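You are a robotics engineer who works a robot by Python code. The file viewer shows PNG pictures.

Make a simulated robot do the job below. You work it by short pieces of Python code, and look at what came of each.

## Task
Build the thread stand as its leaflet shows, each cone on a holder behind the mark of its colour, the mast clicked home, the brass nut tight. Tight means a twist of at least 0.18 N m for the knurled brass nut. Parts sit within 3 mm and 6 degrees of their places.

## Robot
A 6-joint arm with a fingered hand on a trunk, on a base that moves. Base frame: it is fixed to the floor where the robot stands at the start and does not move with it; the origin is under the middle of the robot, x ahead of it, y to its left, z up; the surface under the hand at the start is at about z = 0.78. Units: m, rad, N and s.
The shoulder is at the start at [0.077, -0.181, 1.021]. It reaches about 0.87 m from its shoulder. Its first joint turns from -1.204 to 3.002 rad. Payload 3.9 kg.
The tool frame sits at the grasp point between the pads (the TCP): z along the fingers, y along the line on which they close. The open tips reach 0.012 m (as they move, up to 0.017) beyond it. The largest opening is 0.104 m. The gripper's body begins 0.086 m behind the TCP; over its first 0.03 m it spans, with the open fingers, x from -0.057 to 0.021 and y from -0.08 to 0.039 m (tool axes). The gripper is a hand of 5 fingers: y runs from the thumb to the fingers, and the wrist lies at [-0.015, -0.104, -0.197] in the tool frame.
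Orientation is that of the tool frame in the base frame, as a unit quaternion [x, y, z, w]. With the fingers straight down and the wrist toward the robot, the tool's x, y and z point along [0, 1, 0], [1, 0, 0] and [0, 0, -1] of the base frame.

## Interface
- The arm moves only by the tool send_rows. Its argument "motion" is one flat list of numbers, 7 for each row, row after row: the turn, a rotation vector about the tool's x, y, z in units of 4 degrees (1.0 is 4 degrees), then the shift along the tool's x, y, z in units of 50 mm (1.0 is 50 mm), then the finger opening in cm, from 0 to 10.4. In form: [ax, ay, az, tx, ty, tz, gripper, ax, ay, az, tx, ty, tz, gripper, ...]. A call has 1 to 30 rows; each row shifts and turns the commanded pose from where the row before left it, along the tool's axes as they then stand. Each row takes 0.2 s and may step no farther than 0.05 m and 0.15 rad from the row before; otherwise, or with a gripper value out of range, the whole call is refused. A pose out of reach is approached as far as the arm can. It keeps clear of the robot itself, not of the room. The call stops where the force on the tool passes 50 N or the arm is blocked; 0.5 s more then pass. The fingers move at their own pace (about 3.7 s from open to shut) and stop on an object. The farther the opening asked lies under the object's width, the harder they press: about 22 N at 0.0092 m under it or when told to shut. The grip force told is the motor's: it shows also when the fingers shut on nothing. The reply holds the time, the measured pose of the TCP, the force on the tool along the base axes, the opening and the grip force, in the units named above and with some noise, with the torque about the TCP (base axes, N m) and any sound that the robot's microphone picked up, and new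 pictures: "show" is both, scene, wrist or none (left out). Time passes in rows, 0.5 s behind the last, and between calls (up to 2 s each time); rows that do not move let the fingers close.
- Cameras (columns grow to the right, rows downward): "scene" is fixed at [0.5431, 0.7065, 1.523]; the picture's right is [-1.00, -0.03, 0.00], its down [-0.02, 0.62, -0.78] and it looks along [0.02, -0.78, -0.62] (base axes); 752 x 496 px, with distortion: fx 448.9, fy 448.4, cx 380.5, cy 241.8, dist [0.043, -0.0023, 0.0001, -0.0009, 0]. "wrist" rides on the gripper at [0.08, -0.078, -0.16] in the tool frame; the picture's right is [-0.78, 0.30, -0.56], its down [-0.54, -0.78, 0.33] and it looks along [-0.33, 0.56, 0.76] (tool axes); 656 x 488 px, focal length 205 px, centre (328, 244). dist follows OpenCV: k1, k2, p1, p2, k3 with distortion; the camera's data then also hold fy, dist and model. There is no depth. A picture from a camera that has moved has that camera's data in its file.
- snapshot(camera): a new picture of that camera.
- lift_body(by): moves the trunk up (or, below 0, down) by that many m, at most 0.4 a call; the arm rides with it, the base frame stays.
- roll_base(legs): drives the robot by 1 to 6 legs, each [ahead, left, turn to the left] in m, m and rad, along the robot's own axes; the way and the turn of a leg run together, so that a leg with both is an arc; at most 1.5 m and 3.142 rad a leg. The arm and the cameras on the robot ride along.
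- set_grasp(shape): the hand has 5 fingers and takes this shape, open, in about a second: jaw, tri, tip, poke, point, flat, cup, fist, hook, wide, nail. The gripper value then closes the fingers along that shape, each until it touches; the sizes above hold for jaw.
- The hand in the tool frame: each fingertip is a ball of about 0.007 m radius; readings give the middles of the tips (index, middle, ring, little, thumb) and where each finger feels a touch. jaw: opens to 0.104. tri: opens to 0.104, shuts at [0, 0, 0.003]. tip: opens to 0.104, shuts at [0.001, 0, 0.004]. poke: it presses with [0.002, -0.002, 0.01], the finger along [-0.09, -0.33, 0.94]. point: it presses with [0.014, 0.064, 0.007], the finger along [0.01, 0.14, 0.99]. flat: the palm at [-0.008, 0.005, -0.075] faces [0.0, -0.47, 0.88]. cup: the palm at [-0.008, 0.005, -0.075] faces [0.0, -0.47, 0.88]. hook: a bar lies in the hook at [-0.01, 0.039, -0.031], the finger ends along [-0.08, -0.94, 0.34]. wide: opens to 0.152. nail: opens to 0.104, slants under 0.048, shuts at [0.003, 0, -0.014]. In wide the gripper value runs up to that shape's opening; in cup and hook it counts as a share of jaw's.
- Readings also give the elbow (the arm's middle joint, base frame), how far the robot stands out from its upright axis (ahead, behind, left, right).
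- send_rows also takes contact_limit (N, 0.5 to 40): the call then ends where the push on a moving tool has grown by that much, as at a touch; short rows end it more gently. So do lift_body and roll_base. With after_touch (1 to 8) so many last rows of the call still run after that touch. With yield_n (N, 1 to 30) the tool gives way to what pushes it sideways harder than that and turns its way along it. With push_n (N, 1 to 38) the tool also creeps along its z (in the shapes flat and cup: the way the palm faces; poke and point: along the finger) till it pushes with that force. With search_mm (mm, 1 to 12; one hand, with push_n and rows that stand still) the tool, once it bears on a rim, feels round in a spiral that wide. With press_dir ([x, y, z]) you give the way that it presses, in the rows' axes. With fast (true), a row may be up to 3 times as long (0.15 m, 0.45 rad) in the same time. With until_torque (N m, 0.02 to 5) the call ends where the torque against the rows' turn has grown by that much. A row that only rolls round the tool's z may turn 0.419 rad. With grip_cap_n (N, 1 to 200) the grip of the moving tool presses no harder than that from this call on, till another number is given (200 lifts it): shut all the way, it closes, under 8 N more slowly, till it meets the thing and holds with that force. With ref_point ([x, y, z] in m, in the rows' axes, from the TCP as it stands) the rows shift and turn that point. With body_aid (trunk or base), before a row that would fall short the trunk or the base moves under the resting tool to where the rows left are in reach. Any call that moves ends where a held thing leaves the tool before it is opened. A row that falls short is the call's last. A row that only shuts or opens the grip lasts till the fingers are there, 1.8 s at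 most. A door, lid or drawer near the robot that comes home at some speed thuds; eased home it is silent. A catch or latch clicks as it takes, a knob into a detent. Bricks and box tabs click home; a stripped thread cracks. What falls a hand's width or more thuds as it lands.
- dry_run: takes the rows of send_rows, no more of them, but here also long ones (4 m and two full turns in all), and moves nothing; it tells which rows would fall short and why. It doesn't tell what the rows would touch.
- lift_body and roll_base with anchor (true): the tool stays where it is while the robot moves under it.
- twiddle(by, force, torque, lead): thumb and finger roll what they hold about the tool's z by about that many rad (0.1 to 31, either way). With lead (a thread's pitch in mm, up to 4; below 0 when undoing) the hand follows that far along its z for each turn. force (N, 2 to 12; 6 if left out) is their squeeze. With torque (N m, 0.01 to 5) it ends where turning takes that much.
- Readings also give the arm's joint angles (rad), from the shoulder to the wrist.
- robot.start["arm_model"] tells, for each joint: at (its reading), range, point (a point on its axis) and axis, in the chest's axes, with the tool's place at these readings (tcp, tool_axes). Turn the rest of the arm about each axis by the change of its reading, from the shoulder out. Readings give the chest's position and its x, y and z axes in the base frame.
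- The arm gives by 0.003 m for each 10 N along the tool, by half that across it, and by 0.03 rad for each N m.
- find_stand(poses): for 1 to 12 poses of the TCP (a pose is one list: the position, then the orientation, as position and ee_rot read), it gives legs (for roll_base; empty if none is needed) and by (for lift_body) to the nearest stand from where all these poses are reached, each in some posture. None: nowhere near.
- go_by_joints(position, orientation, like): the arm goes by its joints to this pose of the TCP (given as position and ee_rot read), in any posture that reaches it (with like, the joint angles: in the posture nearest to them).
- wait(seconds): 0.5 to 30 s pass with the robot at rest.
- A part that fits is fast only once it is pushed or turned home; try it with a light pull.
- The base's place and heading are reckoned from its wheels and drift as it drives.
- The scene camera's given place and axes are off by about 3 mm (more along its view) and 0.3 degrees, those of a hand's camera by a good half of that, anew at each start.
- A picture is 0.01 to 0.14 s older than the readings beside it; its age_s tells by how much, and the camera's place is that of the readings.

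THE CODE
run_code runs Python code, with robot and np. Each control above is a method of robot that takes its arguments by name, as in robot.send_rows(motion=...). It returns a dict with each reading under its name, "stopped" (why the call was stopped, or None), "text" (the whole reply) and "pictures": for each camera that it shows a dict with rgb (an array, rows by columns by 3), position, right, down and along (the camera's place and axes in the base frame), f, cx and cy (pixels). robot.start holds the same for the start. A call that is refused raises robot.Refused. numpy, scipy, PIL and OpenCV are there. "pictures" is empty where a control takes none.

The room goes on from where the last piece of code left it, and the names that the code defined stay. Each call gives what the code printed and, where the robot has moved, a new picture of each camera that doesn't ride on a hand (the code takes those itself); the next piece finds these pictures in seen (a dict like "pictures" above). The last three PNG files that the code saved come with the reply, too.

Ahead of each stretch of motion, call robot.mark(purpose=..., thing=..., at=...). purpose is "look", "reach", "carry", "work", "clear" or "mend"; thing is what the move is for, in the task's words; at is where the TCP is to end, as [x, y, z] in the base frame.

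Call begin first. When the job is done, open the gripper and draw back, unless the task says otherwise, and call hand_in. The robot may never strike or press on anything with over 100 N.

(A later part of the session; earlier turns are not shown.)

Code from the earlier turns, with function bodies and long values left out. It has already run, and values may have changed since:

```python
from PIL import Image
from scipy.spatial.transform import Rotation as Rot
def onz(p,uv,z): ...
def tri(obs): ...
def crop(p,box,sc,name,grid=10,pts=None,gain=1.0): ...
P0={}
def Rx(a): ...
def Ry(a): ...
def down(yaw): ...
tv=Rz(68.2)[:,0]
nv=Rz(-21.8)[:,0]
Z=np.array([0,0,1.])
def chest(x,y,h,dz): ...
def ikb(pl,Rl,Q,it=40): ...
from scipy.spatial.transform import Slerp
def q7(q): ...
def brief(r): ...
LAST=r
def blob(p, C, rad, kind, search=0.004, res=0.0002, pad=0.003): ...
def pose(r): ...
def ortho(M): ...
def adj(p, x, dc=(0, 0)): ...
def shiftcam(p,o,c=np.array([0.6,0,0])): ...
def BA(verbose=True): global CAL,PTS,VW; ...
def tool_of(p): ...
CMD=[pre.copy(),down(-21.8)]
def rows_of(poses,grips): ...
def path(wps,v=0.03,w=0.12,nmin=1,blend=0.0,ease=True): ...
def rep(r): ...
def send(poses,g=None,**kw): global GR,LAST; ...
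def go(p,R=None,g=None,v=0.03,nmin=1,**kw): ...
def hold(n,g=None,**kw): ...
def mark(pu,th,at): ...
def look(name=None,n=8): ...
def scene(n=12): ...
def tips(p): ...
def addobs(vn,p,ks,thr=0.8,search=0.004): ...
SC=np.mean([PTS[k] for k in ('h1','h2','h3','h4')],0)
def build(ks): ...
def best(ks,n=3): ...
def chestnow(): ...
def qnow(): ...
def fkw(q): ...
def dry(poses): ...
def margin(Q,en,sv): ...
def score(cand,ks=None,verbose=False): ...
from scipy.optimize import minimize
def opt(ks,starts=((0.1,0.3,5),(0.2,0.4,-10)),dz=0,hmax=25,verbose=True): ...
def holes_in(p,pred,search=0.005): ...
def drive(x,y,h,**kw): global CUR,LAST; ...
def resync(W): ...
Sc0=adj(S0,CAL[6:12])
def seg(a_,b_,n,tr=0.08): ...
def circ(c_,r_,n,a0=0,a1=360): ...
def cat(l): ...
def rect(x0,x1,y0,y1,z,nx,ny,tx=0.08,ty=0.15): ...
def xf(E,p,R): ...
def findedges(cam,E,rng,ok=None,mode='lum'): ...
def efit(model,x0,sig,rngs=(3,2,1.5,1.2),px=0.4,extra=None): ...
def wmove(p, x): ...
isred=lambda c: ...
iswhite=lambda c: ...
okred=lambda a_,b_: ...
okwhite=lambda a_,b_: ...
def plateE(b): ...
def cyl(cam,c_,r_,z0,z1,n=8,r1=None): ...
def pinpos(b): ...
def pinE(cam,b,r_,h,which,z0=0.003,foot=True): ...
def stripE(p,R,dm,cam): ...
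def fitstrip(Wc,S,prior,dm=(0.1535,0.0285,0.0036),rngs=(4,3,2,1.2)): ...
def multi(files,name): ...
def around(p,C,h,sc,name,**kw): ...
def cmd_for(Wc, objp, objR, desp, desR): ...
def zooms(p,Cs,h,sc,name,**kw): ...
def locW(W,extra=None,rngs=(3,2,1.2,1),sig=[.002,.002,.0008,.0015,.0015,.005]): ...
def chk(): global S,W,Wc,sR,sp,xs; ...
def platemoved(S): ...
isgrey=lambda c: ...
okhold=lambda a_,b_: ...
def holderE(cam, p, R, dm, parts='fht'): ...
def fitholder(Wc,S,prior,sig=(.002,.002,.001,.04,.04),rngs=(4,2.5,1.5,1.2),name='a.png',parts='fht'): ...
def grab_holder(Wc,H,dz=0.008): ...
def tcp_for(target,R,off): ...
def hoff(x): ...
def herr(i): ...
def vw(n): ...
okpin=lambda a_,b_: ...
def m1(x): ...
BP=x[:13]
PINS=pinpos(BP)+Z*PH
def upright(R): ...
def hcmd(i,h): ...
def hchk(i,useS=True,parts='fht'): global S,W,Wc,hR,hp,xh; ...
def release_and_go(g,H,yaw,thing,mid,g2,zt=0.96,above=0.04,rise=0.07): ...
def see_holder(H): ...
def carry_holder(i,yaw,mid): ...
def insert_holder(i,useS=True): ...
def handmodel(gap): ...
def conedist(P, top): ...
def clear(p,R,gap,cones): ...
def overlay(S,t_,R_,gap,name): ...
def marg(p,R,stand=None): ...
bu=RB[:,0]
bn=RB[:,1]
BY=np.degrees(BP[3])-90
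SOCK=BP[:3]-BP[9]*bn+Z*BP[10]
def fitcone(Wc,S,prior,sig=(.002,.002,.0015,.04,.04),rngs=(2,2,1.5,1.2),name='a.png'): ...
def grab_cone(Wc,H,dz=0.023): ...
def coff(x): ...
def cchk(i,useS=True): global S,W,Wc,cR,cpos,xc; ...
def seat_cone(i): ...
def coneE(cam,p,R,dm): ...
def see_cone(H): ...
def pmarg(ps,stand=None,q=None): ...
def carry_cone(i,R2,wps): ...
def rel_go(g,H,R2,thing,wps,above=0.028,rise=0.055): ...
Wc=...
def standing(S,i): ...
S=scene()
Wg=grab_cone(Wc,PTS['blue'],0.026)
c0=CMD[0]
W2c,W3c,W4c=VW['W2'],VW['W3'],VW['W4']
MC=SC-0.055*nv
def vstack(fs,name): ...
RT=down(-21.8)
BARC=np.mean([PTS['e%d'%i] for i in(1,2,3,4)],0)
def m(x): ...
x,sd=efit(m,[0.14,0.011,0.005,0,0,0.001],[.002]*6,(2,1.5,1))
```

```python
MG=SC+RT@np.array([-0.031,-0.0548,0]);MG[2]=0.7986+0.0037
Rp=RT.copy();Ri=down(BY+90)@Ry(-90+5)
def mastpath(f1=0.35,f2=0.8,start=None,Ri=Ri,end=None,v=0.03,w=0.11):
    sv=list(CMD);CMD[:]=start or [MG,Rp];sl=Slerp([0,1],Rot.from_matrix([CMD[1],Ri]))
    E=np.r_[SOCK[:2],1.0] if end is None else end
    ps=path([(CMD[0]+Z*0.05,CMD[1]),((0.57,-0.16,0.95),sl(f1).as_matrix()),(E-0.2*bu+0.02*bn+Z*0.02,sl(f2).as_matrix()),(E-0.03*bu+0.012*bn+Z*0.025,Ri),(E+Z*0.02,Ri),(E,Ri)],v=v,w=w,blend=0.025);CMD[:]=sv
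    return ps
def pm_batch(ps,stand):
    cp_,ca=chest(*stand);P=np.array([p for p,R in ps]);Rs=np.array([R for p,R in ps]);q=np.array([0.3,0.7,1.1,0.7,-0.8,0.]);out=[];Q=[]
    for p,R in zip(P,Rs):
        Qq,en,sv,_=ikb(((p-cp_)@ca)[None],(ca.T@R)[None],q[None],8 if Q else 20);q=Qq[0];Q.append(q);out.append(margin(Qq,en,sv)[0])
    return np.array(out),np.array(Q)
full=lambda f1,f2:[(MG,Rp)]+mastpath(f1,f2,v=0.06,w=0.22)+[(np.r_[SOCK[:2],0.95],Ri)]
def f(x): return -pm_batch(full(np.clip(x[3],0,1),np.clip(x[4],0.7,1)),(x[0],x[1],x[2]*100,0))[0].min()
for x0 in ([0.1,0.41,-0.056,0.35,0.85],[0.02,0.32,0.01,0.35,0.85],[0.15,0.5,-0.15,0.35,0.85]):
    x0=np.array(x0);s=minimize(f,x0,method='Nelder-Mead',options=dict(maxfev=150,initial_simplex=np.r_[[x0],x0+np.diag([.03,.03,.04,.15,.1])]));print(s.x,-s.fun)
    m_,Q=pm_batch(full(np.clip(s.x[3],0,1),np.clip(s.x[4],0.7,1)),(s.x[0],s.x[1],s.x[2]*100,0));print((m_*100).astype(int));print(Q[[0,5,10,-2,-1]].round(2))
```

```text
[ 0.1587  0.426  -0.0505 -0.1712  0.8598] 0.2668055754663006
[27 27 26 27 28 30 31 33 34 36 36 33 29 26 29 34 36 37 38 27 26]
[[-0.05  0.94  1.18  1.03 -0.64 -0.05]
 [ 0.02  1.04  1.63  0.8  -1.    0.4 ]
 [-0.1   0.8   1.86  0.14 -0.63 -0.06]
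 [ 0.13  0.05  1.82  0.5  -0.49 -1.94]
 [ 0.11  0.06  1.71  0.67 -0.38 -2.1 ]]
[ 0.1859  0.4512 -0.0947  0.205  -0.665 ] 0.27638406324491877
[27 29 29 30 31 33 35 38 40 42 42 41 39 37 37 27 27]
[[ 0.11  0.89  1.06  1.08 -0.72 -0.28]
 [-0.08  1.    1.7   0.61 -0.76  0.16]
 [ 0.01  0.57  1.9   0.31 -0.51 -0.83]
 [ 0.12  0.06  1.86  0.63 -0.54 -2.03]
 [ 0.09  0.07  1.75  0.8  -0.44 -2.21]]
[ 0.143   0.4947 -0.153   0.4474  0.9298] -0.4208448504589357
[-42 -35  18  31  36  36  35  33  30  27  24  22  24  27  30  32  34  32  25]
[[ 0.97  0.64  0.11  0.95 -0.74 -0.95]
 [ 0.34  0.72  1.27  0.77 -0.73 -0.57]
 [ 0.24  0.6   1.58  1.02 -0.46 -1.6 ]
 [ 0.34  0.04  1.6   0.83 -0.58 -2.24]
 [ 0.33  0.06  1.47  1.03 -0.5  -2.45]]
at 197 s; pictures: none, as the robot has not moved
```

```python
ST=(0.15,0.43,-7,0);print((pm_batch(full(0.1,0.8),ST)[0]*100).astype(int))
c0=CMD[0].copy();mark('clear','blue cone',c0+Z*0.085);hold(1,g=5.6)
send(path([(c0+Z*0.05,CMD[1]),(c0+Z*0.09+[-0.005,-0.02,0],down(0)@Rx(-8))],v=0.03,blend=0.015))
S=scene();platemoved(S);[standing(S,i) for i in range(4)]
mark('reach','mast',MG)
r=drive(*ST[:3]);W=look();resync(W);Wc=locW(W,rngs=(5,3,2,1.2),sig=[.004,.004,.0015,.002,.002,.01])
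ps=path([((0.58,-0.03,0.95),down(-21.8)@Rx(-4)),(MG+Z*0.07+0.02*tv,Rp),(MG+Z*0.035,Rp)],v=0.034,blend=0.02);pm=pmarg(ps+[(MG,Rp)]);d_=dry(ps+[(MG,Rp)]);print(pm,d_)
if d_=='ok':
    send(ps,g=1.9);print(LAST['fingertips']);W=look()
    crop(W,(0,150,450,450),3,'a.png',pts=np.r_[tips(W),[PTS['e%d'%i] for i in(1,2,3,4)]],grid=0,gain=1.3)
```

```text
[29 30 32 34 36 39 41 43 45 44 41 37 35 37 37 37 37 25 26]
t 198.0 pos [0.6757 0.1252 0.8851] err mm [ 0.1  0.4 -0.3] mrad [ 1.4 -1.4  0.2] {'stopped': None, 'force': [-0.4, -0.1, -0.5], 'mean force': [-0.11, -0.25, 0.24], 'moment': [0.01, -0.01, 0.01], 'finger_gap': 0.057, 'finger_force': 0.0, 'joint angles': [0.246, 0.007, 0.0, 1.632, -0.192, -1.016, 0.255], "joints allow a turn about the tool's z of": [2.618, -2.793]}
t 199.2 pos [0.6702 0.1029 0.9742] err mm [-0.4 -1.9 -1.2] mrad [ 8.2 -1.9  4.8] {'stopped': None, 'force': [-0.3, 0.8, 0.0], 'moment': [-0.03, -0.01, -0.01], 'finger_gap': 0.0568, 'finger_force': 0.0, 'joint angles': [0.368, 0.084, 0.0, 1.813, -0.079, -1.401, 0.209], "joints allow a turn about the tool's z of": [1.745, -1.92]}
edges [(143, 210, 0.11)]
plate moved [0.3169 0.4968 0.1554] [0.1088 0.1312 1.0433]
edges [(61, 70, 0.1)]
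cone 0 [ 0.6795 -0.3196 51.2588 -0.4156  0.607 ] [0.2173 0.631  0.4803 4.86   3.2297]
edges [(63, 70, 0.11)]
cone 1 [ 0.0998 -0.7984 51.3641 -1.7059 -1.6958] [0.2143 0.5391 0.4834 4.8198 3.2104]
edges [(62, 70, 0.11)]
cone 2 [-0.6804 -0.4665 51.3426 -2.2554 -2.6821] [0.2202 0.4784 0.4849 4.6886 3.078 ]
edges [(67, 70, 0.1)]
cone 3 [ 0.5019  0.6397 51.269  -1.1636 -1.8596] [0.2366 0.4093 0.4857 4.3835 3.0346]
base 0.1494 0.4336 -6.589014644004467
t 201.3 pos [0.6645 0.0905 0.973 ] err mm [-2.3 -3.7 -2.4] mrad [ 4.6 -3.3  1.9] {'stopped': None, 'force': [-0.4, 0.2, 0.0], 'moment': [-0.03, 0.01, -0.02], 'finger_gap': 0.0568, 'finger_force': 0.0, 'joint angles': [0.37, 0.082, 0.0, 1.812, -0.082, -1.4, 0.209]}
cam-tool minus cmd [-0.  -3.1 -2.3] [ 5.9 -3.8  4.4]
edges [(154, 210, 0.1)]
loc [-2.8369 -1.274   0.2411 -0.2951  0.7213  1.6679] [0.3026 0.3033 0.3144 1.4955 1.7529 0.5887]
(array([55, 53, 51, 49, 46, 43, 40, 38, 36, 34, 33, 32, 31, 31, 30, 30, 28]), np.float64(0.13), array([ 0.0983,  0.8704,  1.0835,  1.0009, -0.7073, -0.1646])) ok
t 204.9 pos [ 0.4795 -0.2426  0.8367] err mm [-1.3 -0.7 -0.6] mrad [-3.8 -5.   0.7] {'stopped': None, 'force': [0.3, -0.1, -0.3], 'moment': [-0.02, 0.01, -0.02], 'finger_gap': 0.0177, 'finger_force': 0.1, 'joint angles': [-0.023, 0.977, 0.0, 1.262, 0.997, -0.716, 0.012], "joints allow a turn about the tool's z of": [1.92, -0.698]}
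[[0.0071, 0.0162, 0.0035], [-0.009, 0.0162, 0.0037], [-0.0253, -0.008, -0.0552], [-0.0366, -0.0082, -0.0621], [0.0008, -0.0168, 0.0027]]
cam-tool minus cmd [-1.4 -1.  -1.6] [-1.3 -6.9  2.4]
at 205 s; pictures: scene, a.png
```

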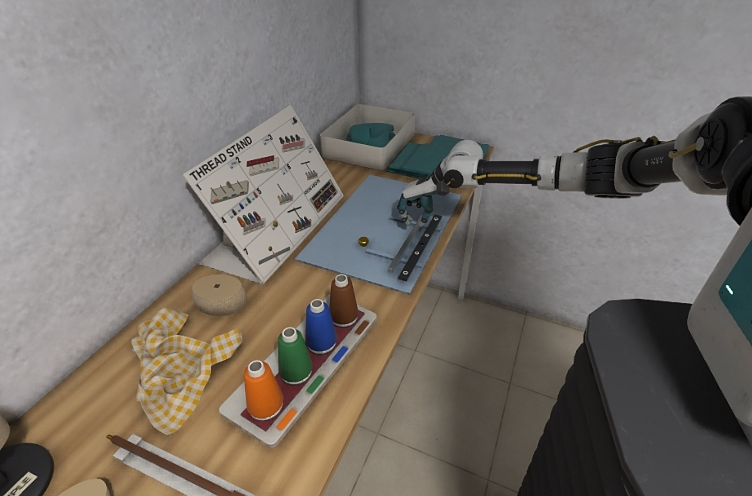

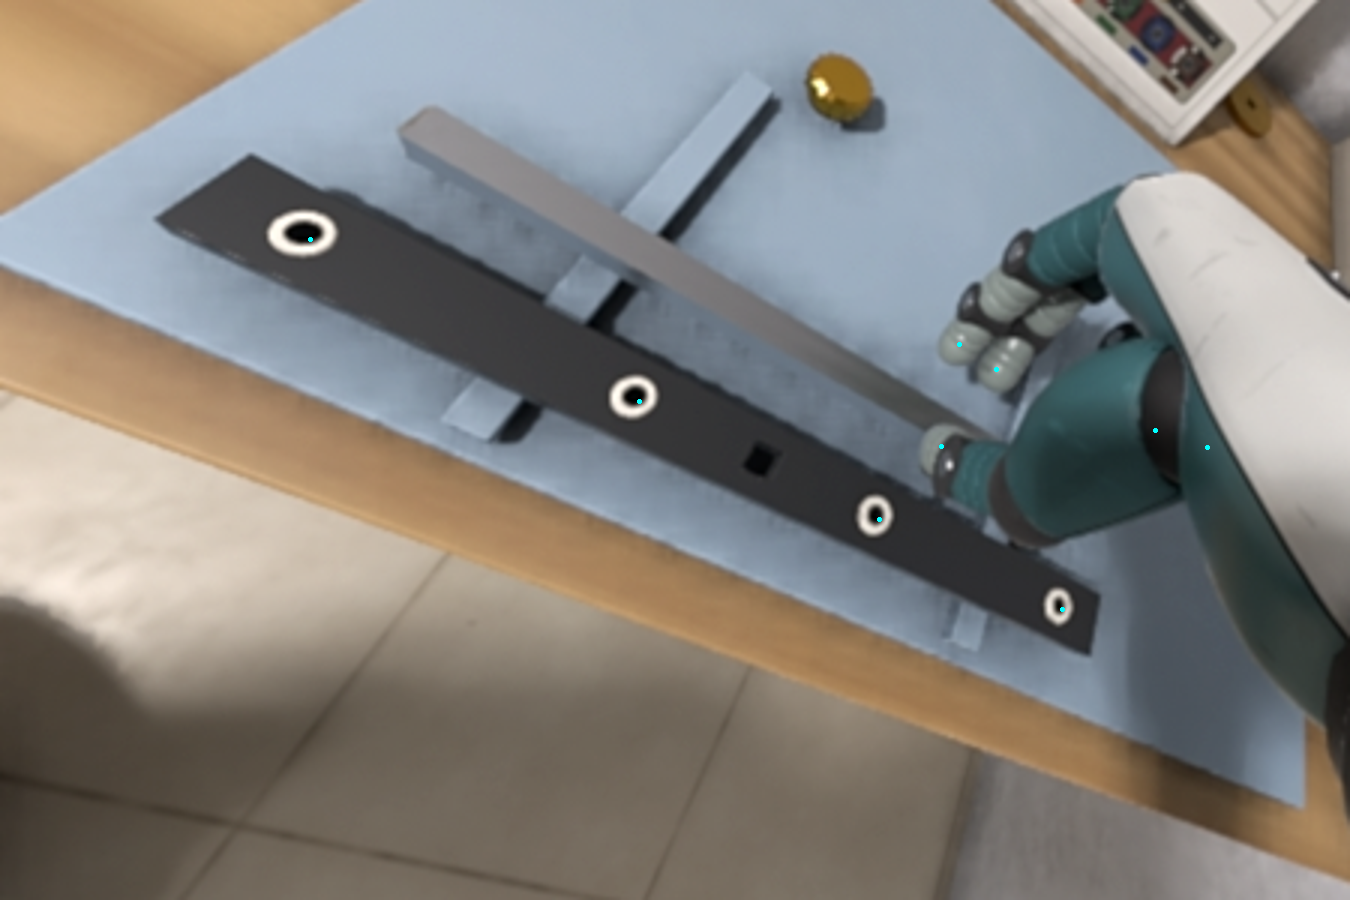

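```python
def eyeE(p,R,ks=(-.12,-.04,.04,.12)): return xf(cat([circ((k,0,0),r_,14) for k in ks for r_ in(0.0028,0.0057)]),p,R)
def locEye(W):
    def m(x): return [(wmove(W,x),eyeE(BARC,RT),None)]
    x0=np.zeros(6);x0[:2]=np.mean([(PTS[k]-blob(W,PTS[k],(0.003,0.006),'ring',0.007)[0])[:2] for k in('e1','e2')],0)
    x,sd=efit(m,x0,[.003,.003,.0015,.002,.002,.008],(1.5,1.2,1));print('loc',x*1000,sd*1000);return wmove(W,x)
Wc=locEye(W)
ML=0.2405;MW=0.006
MFOOT=SC+RT@np.array([0.1293,-0.0548,0]);MFOOT[2]=0.7986
def mastE(cam,p,R,lo=0.004,hi=0.236,n=30,foot=True,mid=True):
    # p foot centre, R[:,0] points from top to foot
    c_=(cam['position']-p)@R;l=[]
    for sy in(-1,1):
        for sz in(-1,1):
            k=int(c_[1]*sy>MW)+int(c_[2]*sz>MW)
            if k==1 or(k==2 and mid): l.append(seg((-lo,sy*MW,sz*MW),(-hi,sy*MW,sz*MW),n,0))
    if foot:
        if abs(c_[1])>3*MW: s=np.sign(c_[1]);l.append(seg((0,s*.005,-.004),(0,s*.005,.004),6,0))
        if abs(c_[2])>3*MW: s=np.sign(c_[2]);l.append(seg((0,-.004,s*.005),(0,.004,s*.005),6,0))
    return xf(cat(l),p,R)
crop(Wc,(100,150,400,350),4,'b.png',pts=mastE(Wc,MFOOT,RT)[0],grid=0,gain=1.3)
t_,R_=Wc['tool'];tp=CMD[0]+(MG+0.001*nv-Z*0.0004-t_);tR=CMD[1]@R_.T@Rp
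r=send([(tp+Z*k,tR) for k in(0.026,0.016)]);W=look();Wc=locEye(W);t_,R_=Wc['tool'];print((t_-MG)@RT*1000)
tp=CMD[0]+(MG+0.001*nv-Z*0.0004-t_)
r=send([(tp+Z*k,tR) for k in(0.011,0.005,0)],contact_limit=4);W=look();Wc=locEye(W);t_,R_=Wc['tool'];print((t_-MG)@RT*1000)
crop(Wc,(100,130,400,380),4,'a.png',pts=np.r_[mastE(Wc,MFOOT,RT)[0],tips(Wc)],grid=0,gain=1.3)
```

```text
edges [(111, 112, 0.2)]
loc [-1.4271 -1.5315  0.4396  0.7076 -0.269   0.0174] [0.0992 0.0961 0.164  1.4518 1.92   0.6828]
t 205.7 pos [ 0.4831 -0.2415  0.8178] err mm [-1.5 -1.7 -1.2] mrad [-0.  -4.3  3.1] {'stopped': None, 'force': [0.7, -0.5, 0.3], 'moment': [0.01, 0.01, -0.02], 'finger_gap': 0.0177, 'finger_force': 0.1, 'joint angles': [0.044, 0.913, 0.0, 1.189, 0.965, -0.731, -0.056], "joints allow a turn about the tool's z of": [1.92, -0.524]}
cam-tool minus cmd [-0.9 -0.7 -1.8] [-0.4 -4.4  6.4]
edges [(109, 112, 0.19)]
loc [-1.9389 -2.1033  0.5594  0.7039 -0.2326 -1.2272] [0.0731 0.0729 0.1442 1.3518 1.9068 0.6348]
[ -0.2633   1.131  -15.5267]
t 206.8 pos [ 0.4834 -0.2402  0.8045] err mm [-1.2 -0.7  1.4] mrad [-1.1 -2.7  3.1] {'stopped': None, 'force': [-0.9, -0.1, -0.6], 'moment': [0.01, -0.01, 0.0], 'finger_gap': 0.0177, 'finger_force': 0.0, 'joint angles': [0.075, 0.878, 0.0, 1.138, 0.956, -0.721, -0.099], "joints allow a turn about the tool's z of": [1.745, -0.524]}
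cam-tool minus cmd [-1.5 -0.2  0.1] [-0.2 -3.1  4.3]
edges [(106, 112, 0.2)]
loc [-0.5731 -2.174   0.6317 -0.5385  0.1653 -0.7449] [0.0647 0.0608 0.1308 1.2841 1.8992 0.6144]
[ 0.6477  1.5764 -1.5207]
at 207 s; pictures: scene, b.png, a.png
```

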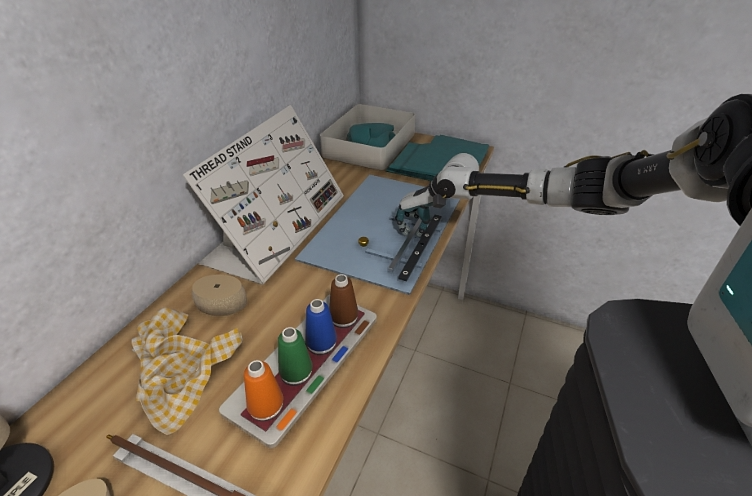

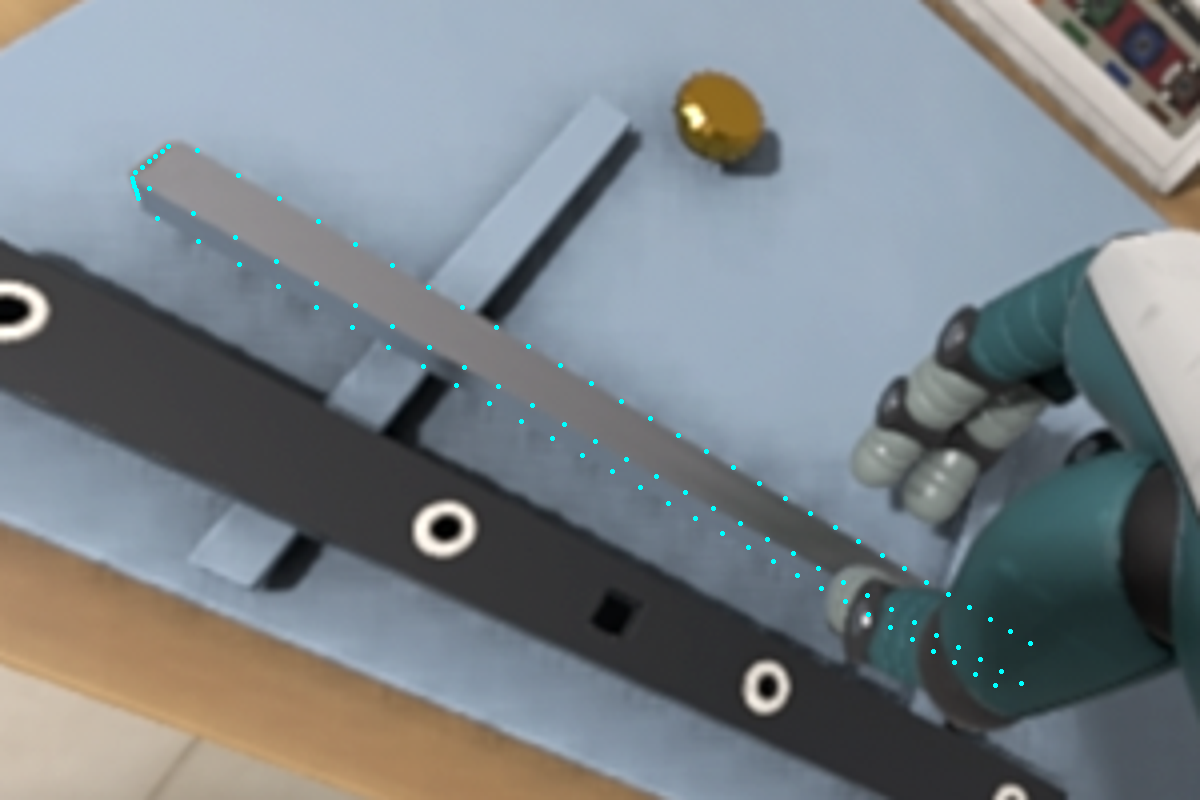

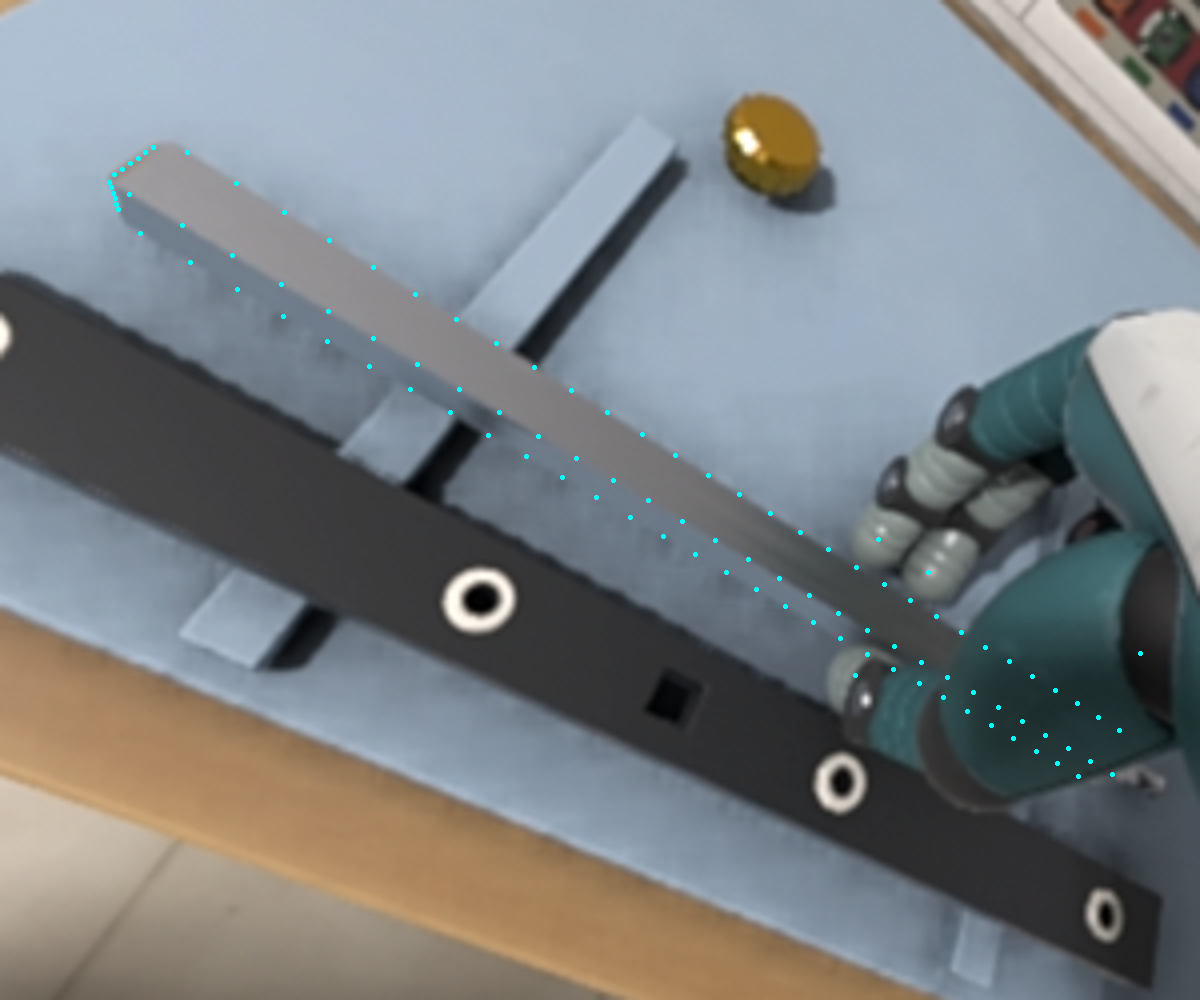

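```python
tp=CMD[0]-Z*0.0024-nv*0.0012
r=send([(tp,CMD[1])]*3,g=[1.9,0,0],grip_cap_n=22);print(r['fingertips'])
def fitmast(Wc,S,prior,sig=(.002,.002,.002,.05,.05,.03),rngs=(3,2,1.5,1.2),name='a.png',slo=0.004,wlo=0.004,foot=True):
    # prior: grasp point (0.16 from the foot) in the tool frame, turn in tool axes
    t_,R_=Wc['tool']
    def ps(x): R=R_@Rot.from_rotvec(x[3:6]).as_matrix();return t_+R_@x[:3]+0.16*R[:,0],R
    def m(x):
        p,R=ps(x);return [(Wc,mastE(Wc,p,R,wlo,0.14,40,foot),None,'rgb')]+([(S,mastE(S,p,R,slo,0.236,40,False,False),None)] if S else [])
    x,sd=efit(m,prior,sig,rngs);print('mast in tool',x*1000,sd*1000);p,R=ps(x);M=m(x)
    crop(Wc,(100,130,380,350),4,'/tmp/t0.bmp',pts=M[0][1][0],gain=1.2,grid=0);fs=['/tmp/t0.bmp']
    if S: around(S,p-0.12*R[:,0],60,7,'/tmp/t1.bmp',pts=M[1][1][0],gain=1.2,grid=0);fs.append('/tmp/t1.bmp')
    multi(fs,name);return x,p,R
W=look();xm,mp,mR=fitmast(W,None,[0,0,0.003,0,0,0],name='b.png')
mark('carry','mast',np.r_[SOCK[:2],0.953])
r=send(path([(CMD[0]+Z*0.04,CMD[1])],v=0.015));print(r['fingertips'])
W=look();crop(W,(100,130,400,380),4,'a.png',pts=mastE(W,W['tool'][0]+W['tool'][1]@[0.16,0,0.003],W['tool'][1])[0],grid=10,gain=1.3)
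crop(scene(),(350,160,470,290),7,'c.png',grid=0)
```

```text
t 208.4 pos [ 0.4814 -0.2396  0.8022] err mm [-2.  -0.6  1.5] mrad [-1.1 -2.7  3.1] {'stopped': None, 'force': [0.5, -0.7, -0.3], 'mean force': [-0.27, 0.06, 0.08], 'moment': [0.01, -0.01, 0.03], 'finger_gap': 0.0048, 'finger_force': 22.0, 'touch': [[0.0099, 0.005, 0.0034], [-0.0104, 0.0064, 0.0039], None, None, [0.0002, -0.0069, 0.0032]], 'joint angles': [0.072, 0.874, 0.0, 1.136, 0.956, -0.714, -0.103], "joints allow a turn about the tool's z of": [1.745, -0.524]}
[[0.0102, 0.009, 0.0043], [-0.0115, 0.0099, 0.0037], [-0.025, -0.007, -0.0621], [-0.0362, -0.008, -0.0681], [-0.0004, -0.0112, 0.0031]]
cam-tool minus cmd [-0.8 -0.7 -0.3] [-1.6 -3.5  5.2]
edges [(117, 132, 0.1)]
mast in tool [ -1.2979   0.4698   1.7783  37.6694  10.1033 -23.3314] [ 0.5457  0.5948  1.246   7.1826 12.4144  6.1974]
t 209.7 pos [ 0.4803 -0.2422  0.8433] err mm [-3.1 -3.2  2.6] mrad [-2.8 -3.8  3.1] {'stopped': None, 'force': [0.0, 0.5, -0.9], 'moment': [-0.05, 0.0, 0.03], 'finger_gap': 0.0047, 'finger_force': 22.0, 'touch': [[0.006, 0.0059, 0.004], [-0.0096, 0.0051, 0.0027], None, None, [0.0004, -0.0057, 0.0031]], 'joint angles': [-0.024, 0.984, 0.0, 1.285, 0.979, -0.738, 0.04], "joints allow a turn about the tool's z of": [1.92, -0.698]}
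[[0.0071, 0.0106, 0.0053], [-0.01, 0.0104, 0.0043], [-0.0247, -0.0048, -0.0646], [-0.0368, -0.005, -0.0708], [-0.0004, -0.0112, 0.0031]]
cam-tool minus cmd [-1.7 -1.   0.8] [-1.7 -5.4  4.1]
at 210 s; pictures: scene, b.png, a.png, c.png
```

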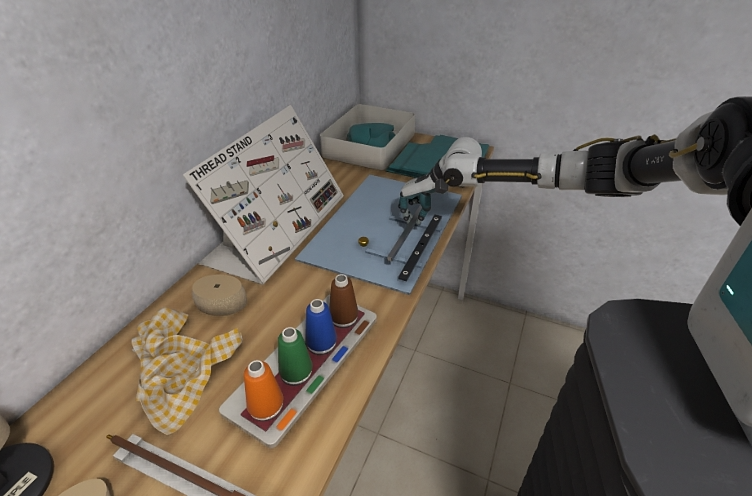

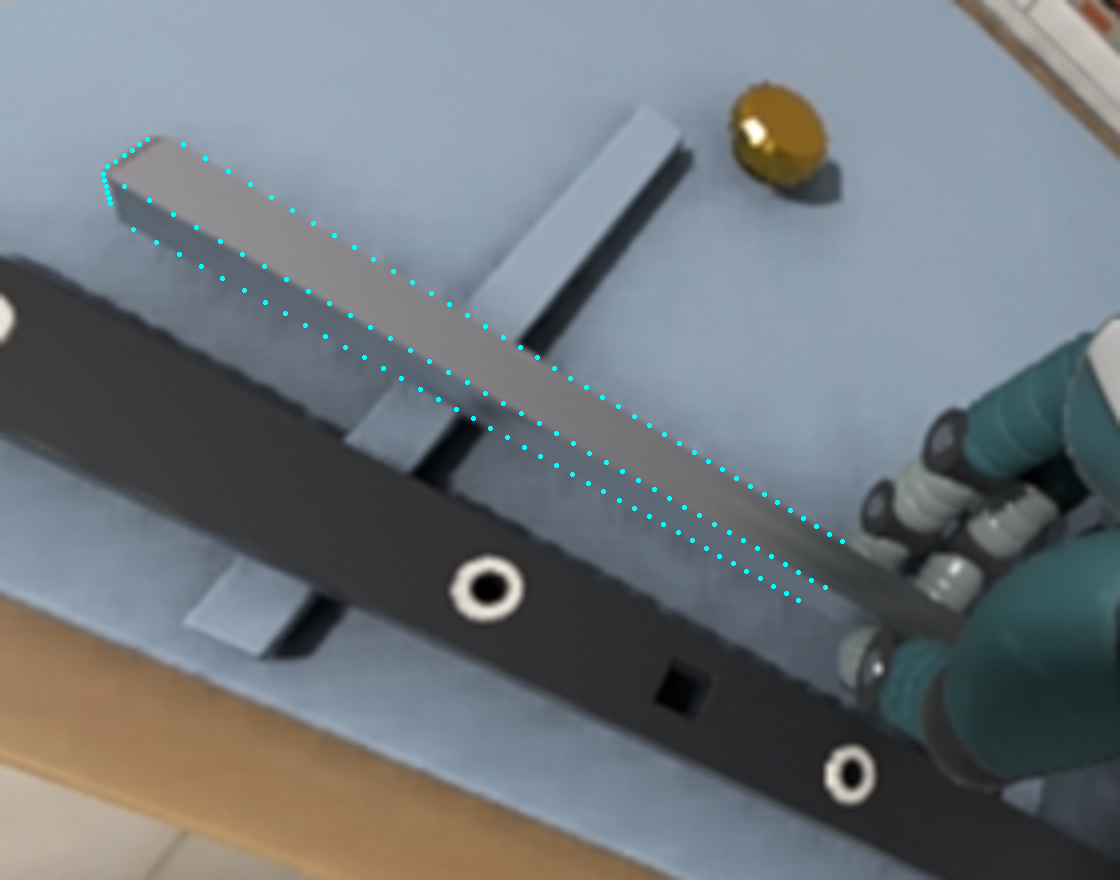

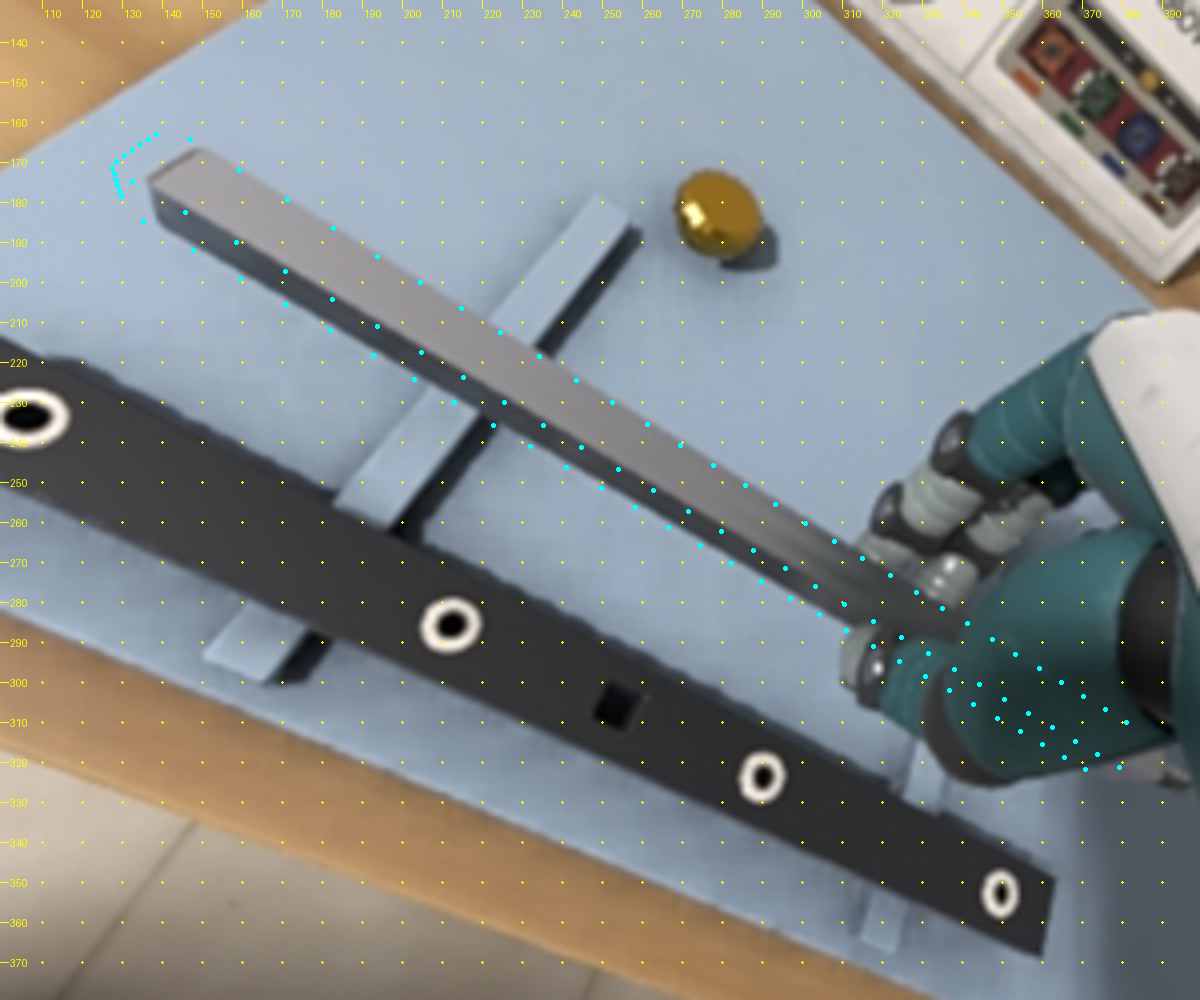

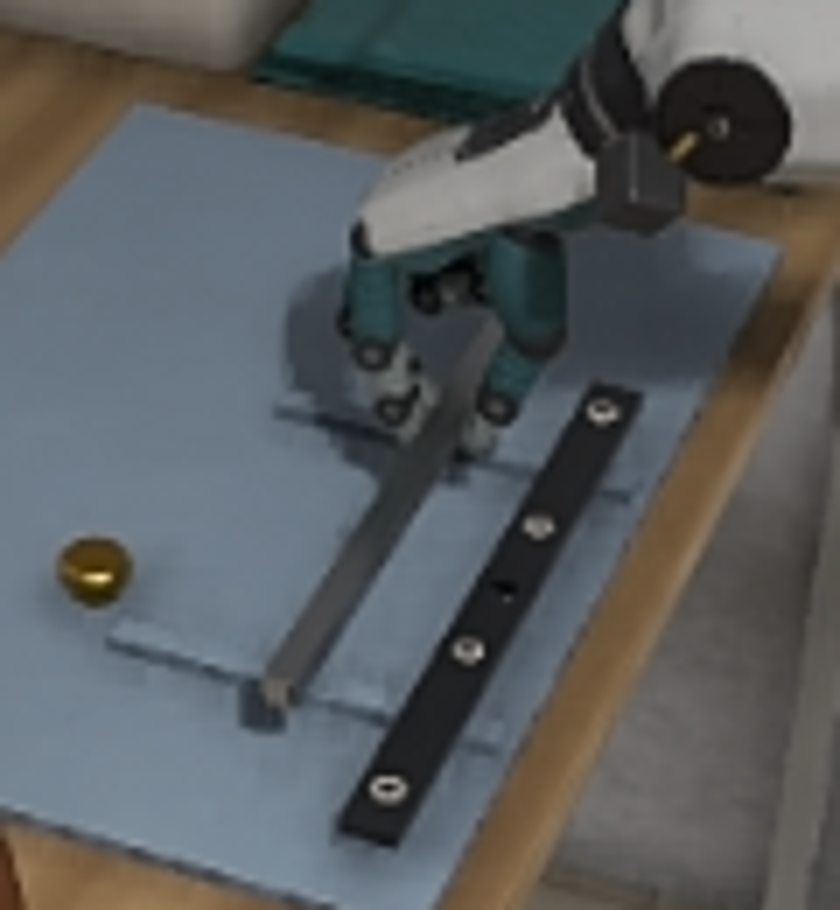

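```python
xm,mp,mR=fitmast(W,None,[-0.001,0,0.003,0,-0.075,0.02],name='b.png')
Ri=down(BY+90)@Ry(-90+3);E=np.r_[SOCK[:2],1.004]+[0.002,0.001,0]
ps=mastpath(0.1,0.8,start=list(CMD),Ri=Ri,end=E,v=0.028,w=0.1);pm=pmarg(ps+[(E-Z*0.055,Ri)]);d_=dry(ps[::2]+ps[-1:]+[(E-Z*0.055,Ri)]);print(len(ps),pm,d_)
CT=[PINS[i]+Z*0.0512 for i in range(4)]
print('hand',min(min(clear(p,R,0.005,CT)) for p,R in ps),min(clear(E-Z*0.053,Ri,0.005,CT)))
print('mast',min(min(conedist(p+np.linspace(-.1,.16,27)[:,None]*R[:,0],c_).min() for c_ in CT) for p,R in ps),np.array([(p+0.16*R[:,0])[2] for p,R in ps]).round(3))
if d_=='ok' and pm[0].min()>10:
    r=send(ps);print(r['fingertips']);W=look();S=scene()
    crop(W,(0,0,656,488),2,'a.png',pts=np.r_[plateE(BP)[0]],grid=0);crop(S,(210,220,420,455),5,'c.png',grid=0)
```

```text
edges [(132, 132, 0.09)]
mast in tool [ -0.525    1.1644   2.7727  15.1823 -52.017   21.6146] [ 0.6568  0.5733  1.201   6.612  11.999   5.8425]
36 (array([30, 30, 29, 28, 29, 31, 32, 35, 37, 39, 40, 41, 42, 43, 44, 45, 45, 44, 43, 41, 40, 38, 36, 34, 34, 35, 35, 35, 35, 35, 35, 35, 35, 35, 29,
       27, 23]), np.float64(0.22), array([ 0.1697,  0.0455,  1.6361,  0.79  , -0.3593, -2.2609])) ok
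hand 0.07217504885226025 0.01922844112815902
mast 0.01573636848991275 [0.857 0.873 0.887 0.895 0.901 0.907 0.913 0.919 0.925 0.927 0.923 0.918 0.913 0.908 0.903 0.897 0.892 0.888 0.884 0.881 0.878 0.876 0.875 0.874
 0.874 0.872 0.871 0.87  0.87  0.869 0.869 0.869 0.868 0.865 0.858 0.844]
t 217.8 pos [0.7452 0.1371 1.0051] err mm [-1.3 -1.   1.1] mrad [-4.9  0.1  3.9] {'stopped': None, 'force': [0.2, -1.2, -1.0], 'moment': [-0.01, -0.02, 0.01], 'finger_gap': 0.0047, 'finger_force': 22.1, 'touch': [[0.0059, 0.0054, 0.0043], [-0.01, 0.0068, 0.0042], None, None, [-0.001, -0.0072, 0.0032]], 'joint angles': [0.183, 0.031, 0.0, 1.773, 0.572, -0.478, -2.042], "joints allow a turn about the tool's z of": [0.349, -0.873]}
[[0.0079, 0.0107, 0.0043], [-0.01, 0.0104, 0.0043], [-0.0247, -0.0048, -0.0646], [-0.0368, -0.005, -0.0708], [-0.0015, -0.0113, 0.0023]]
cam-tool minus cmd [-1.2 -0.5 -0.7] [-4.5  0.4  3.8]
at 218 s; pictures: scene, b.png, a.png, c.png
```

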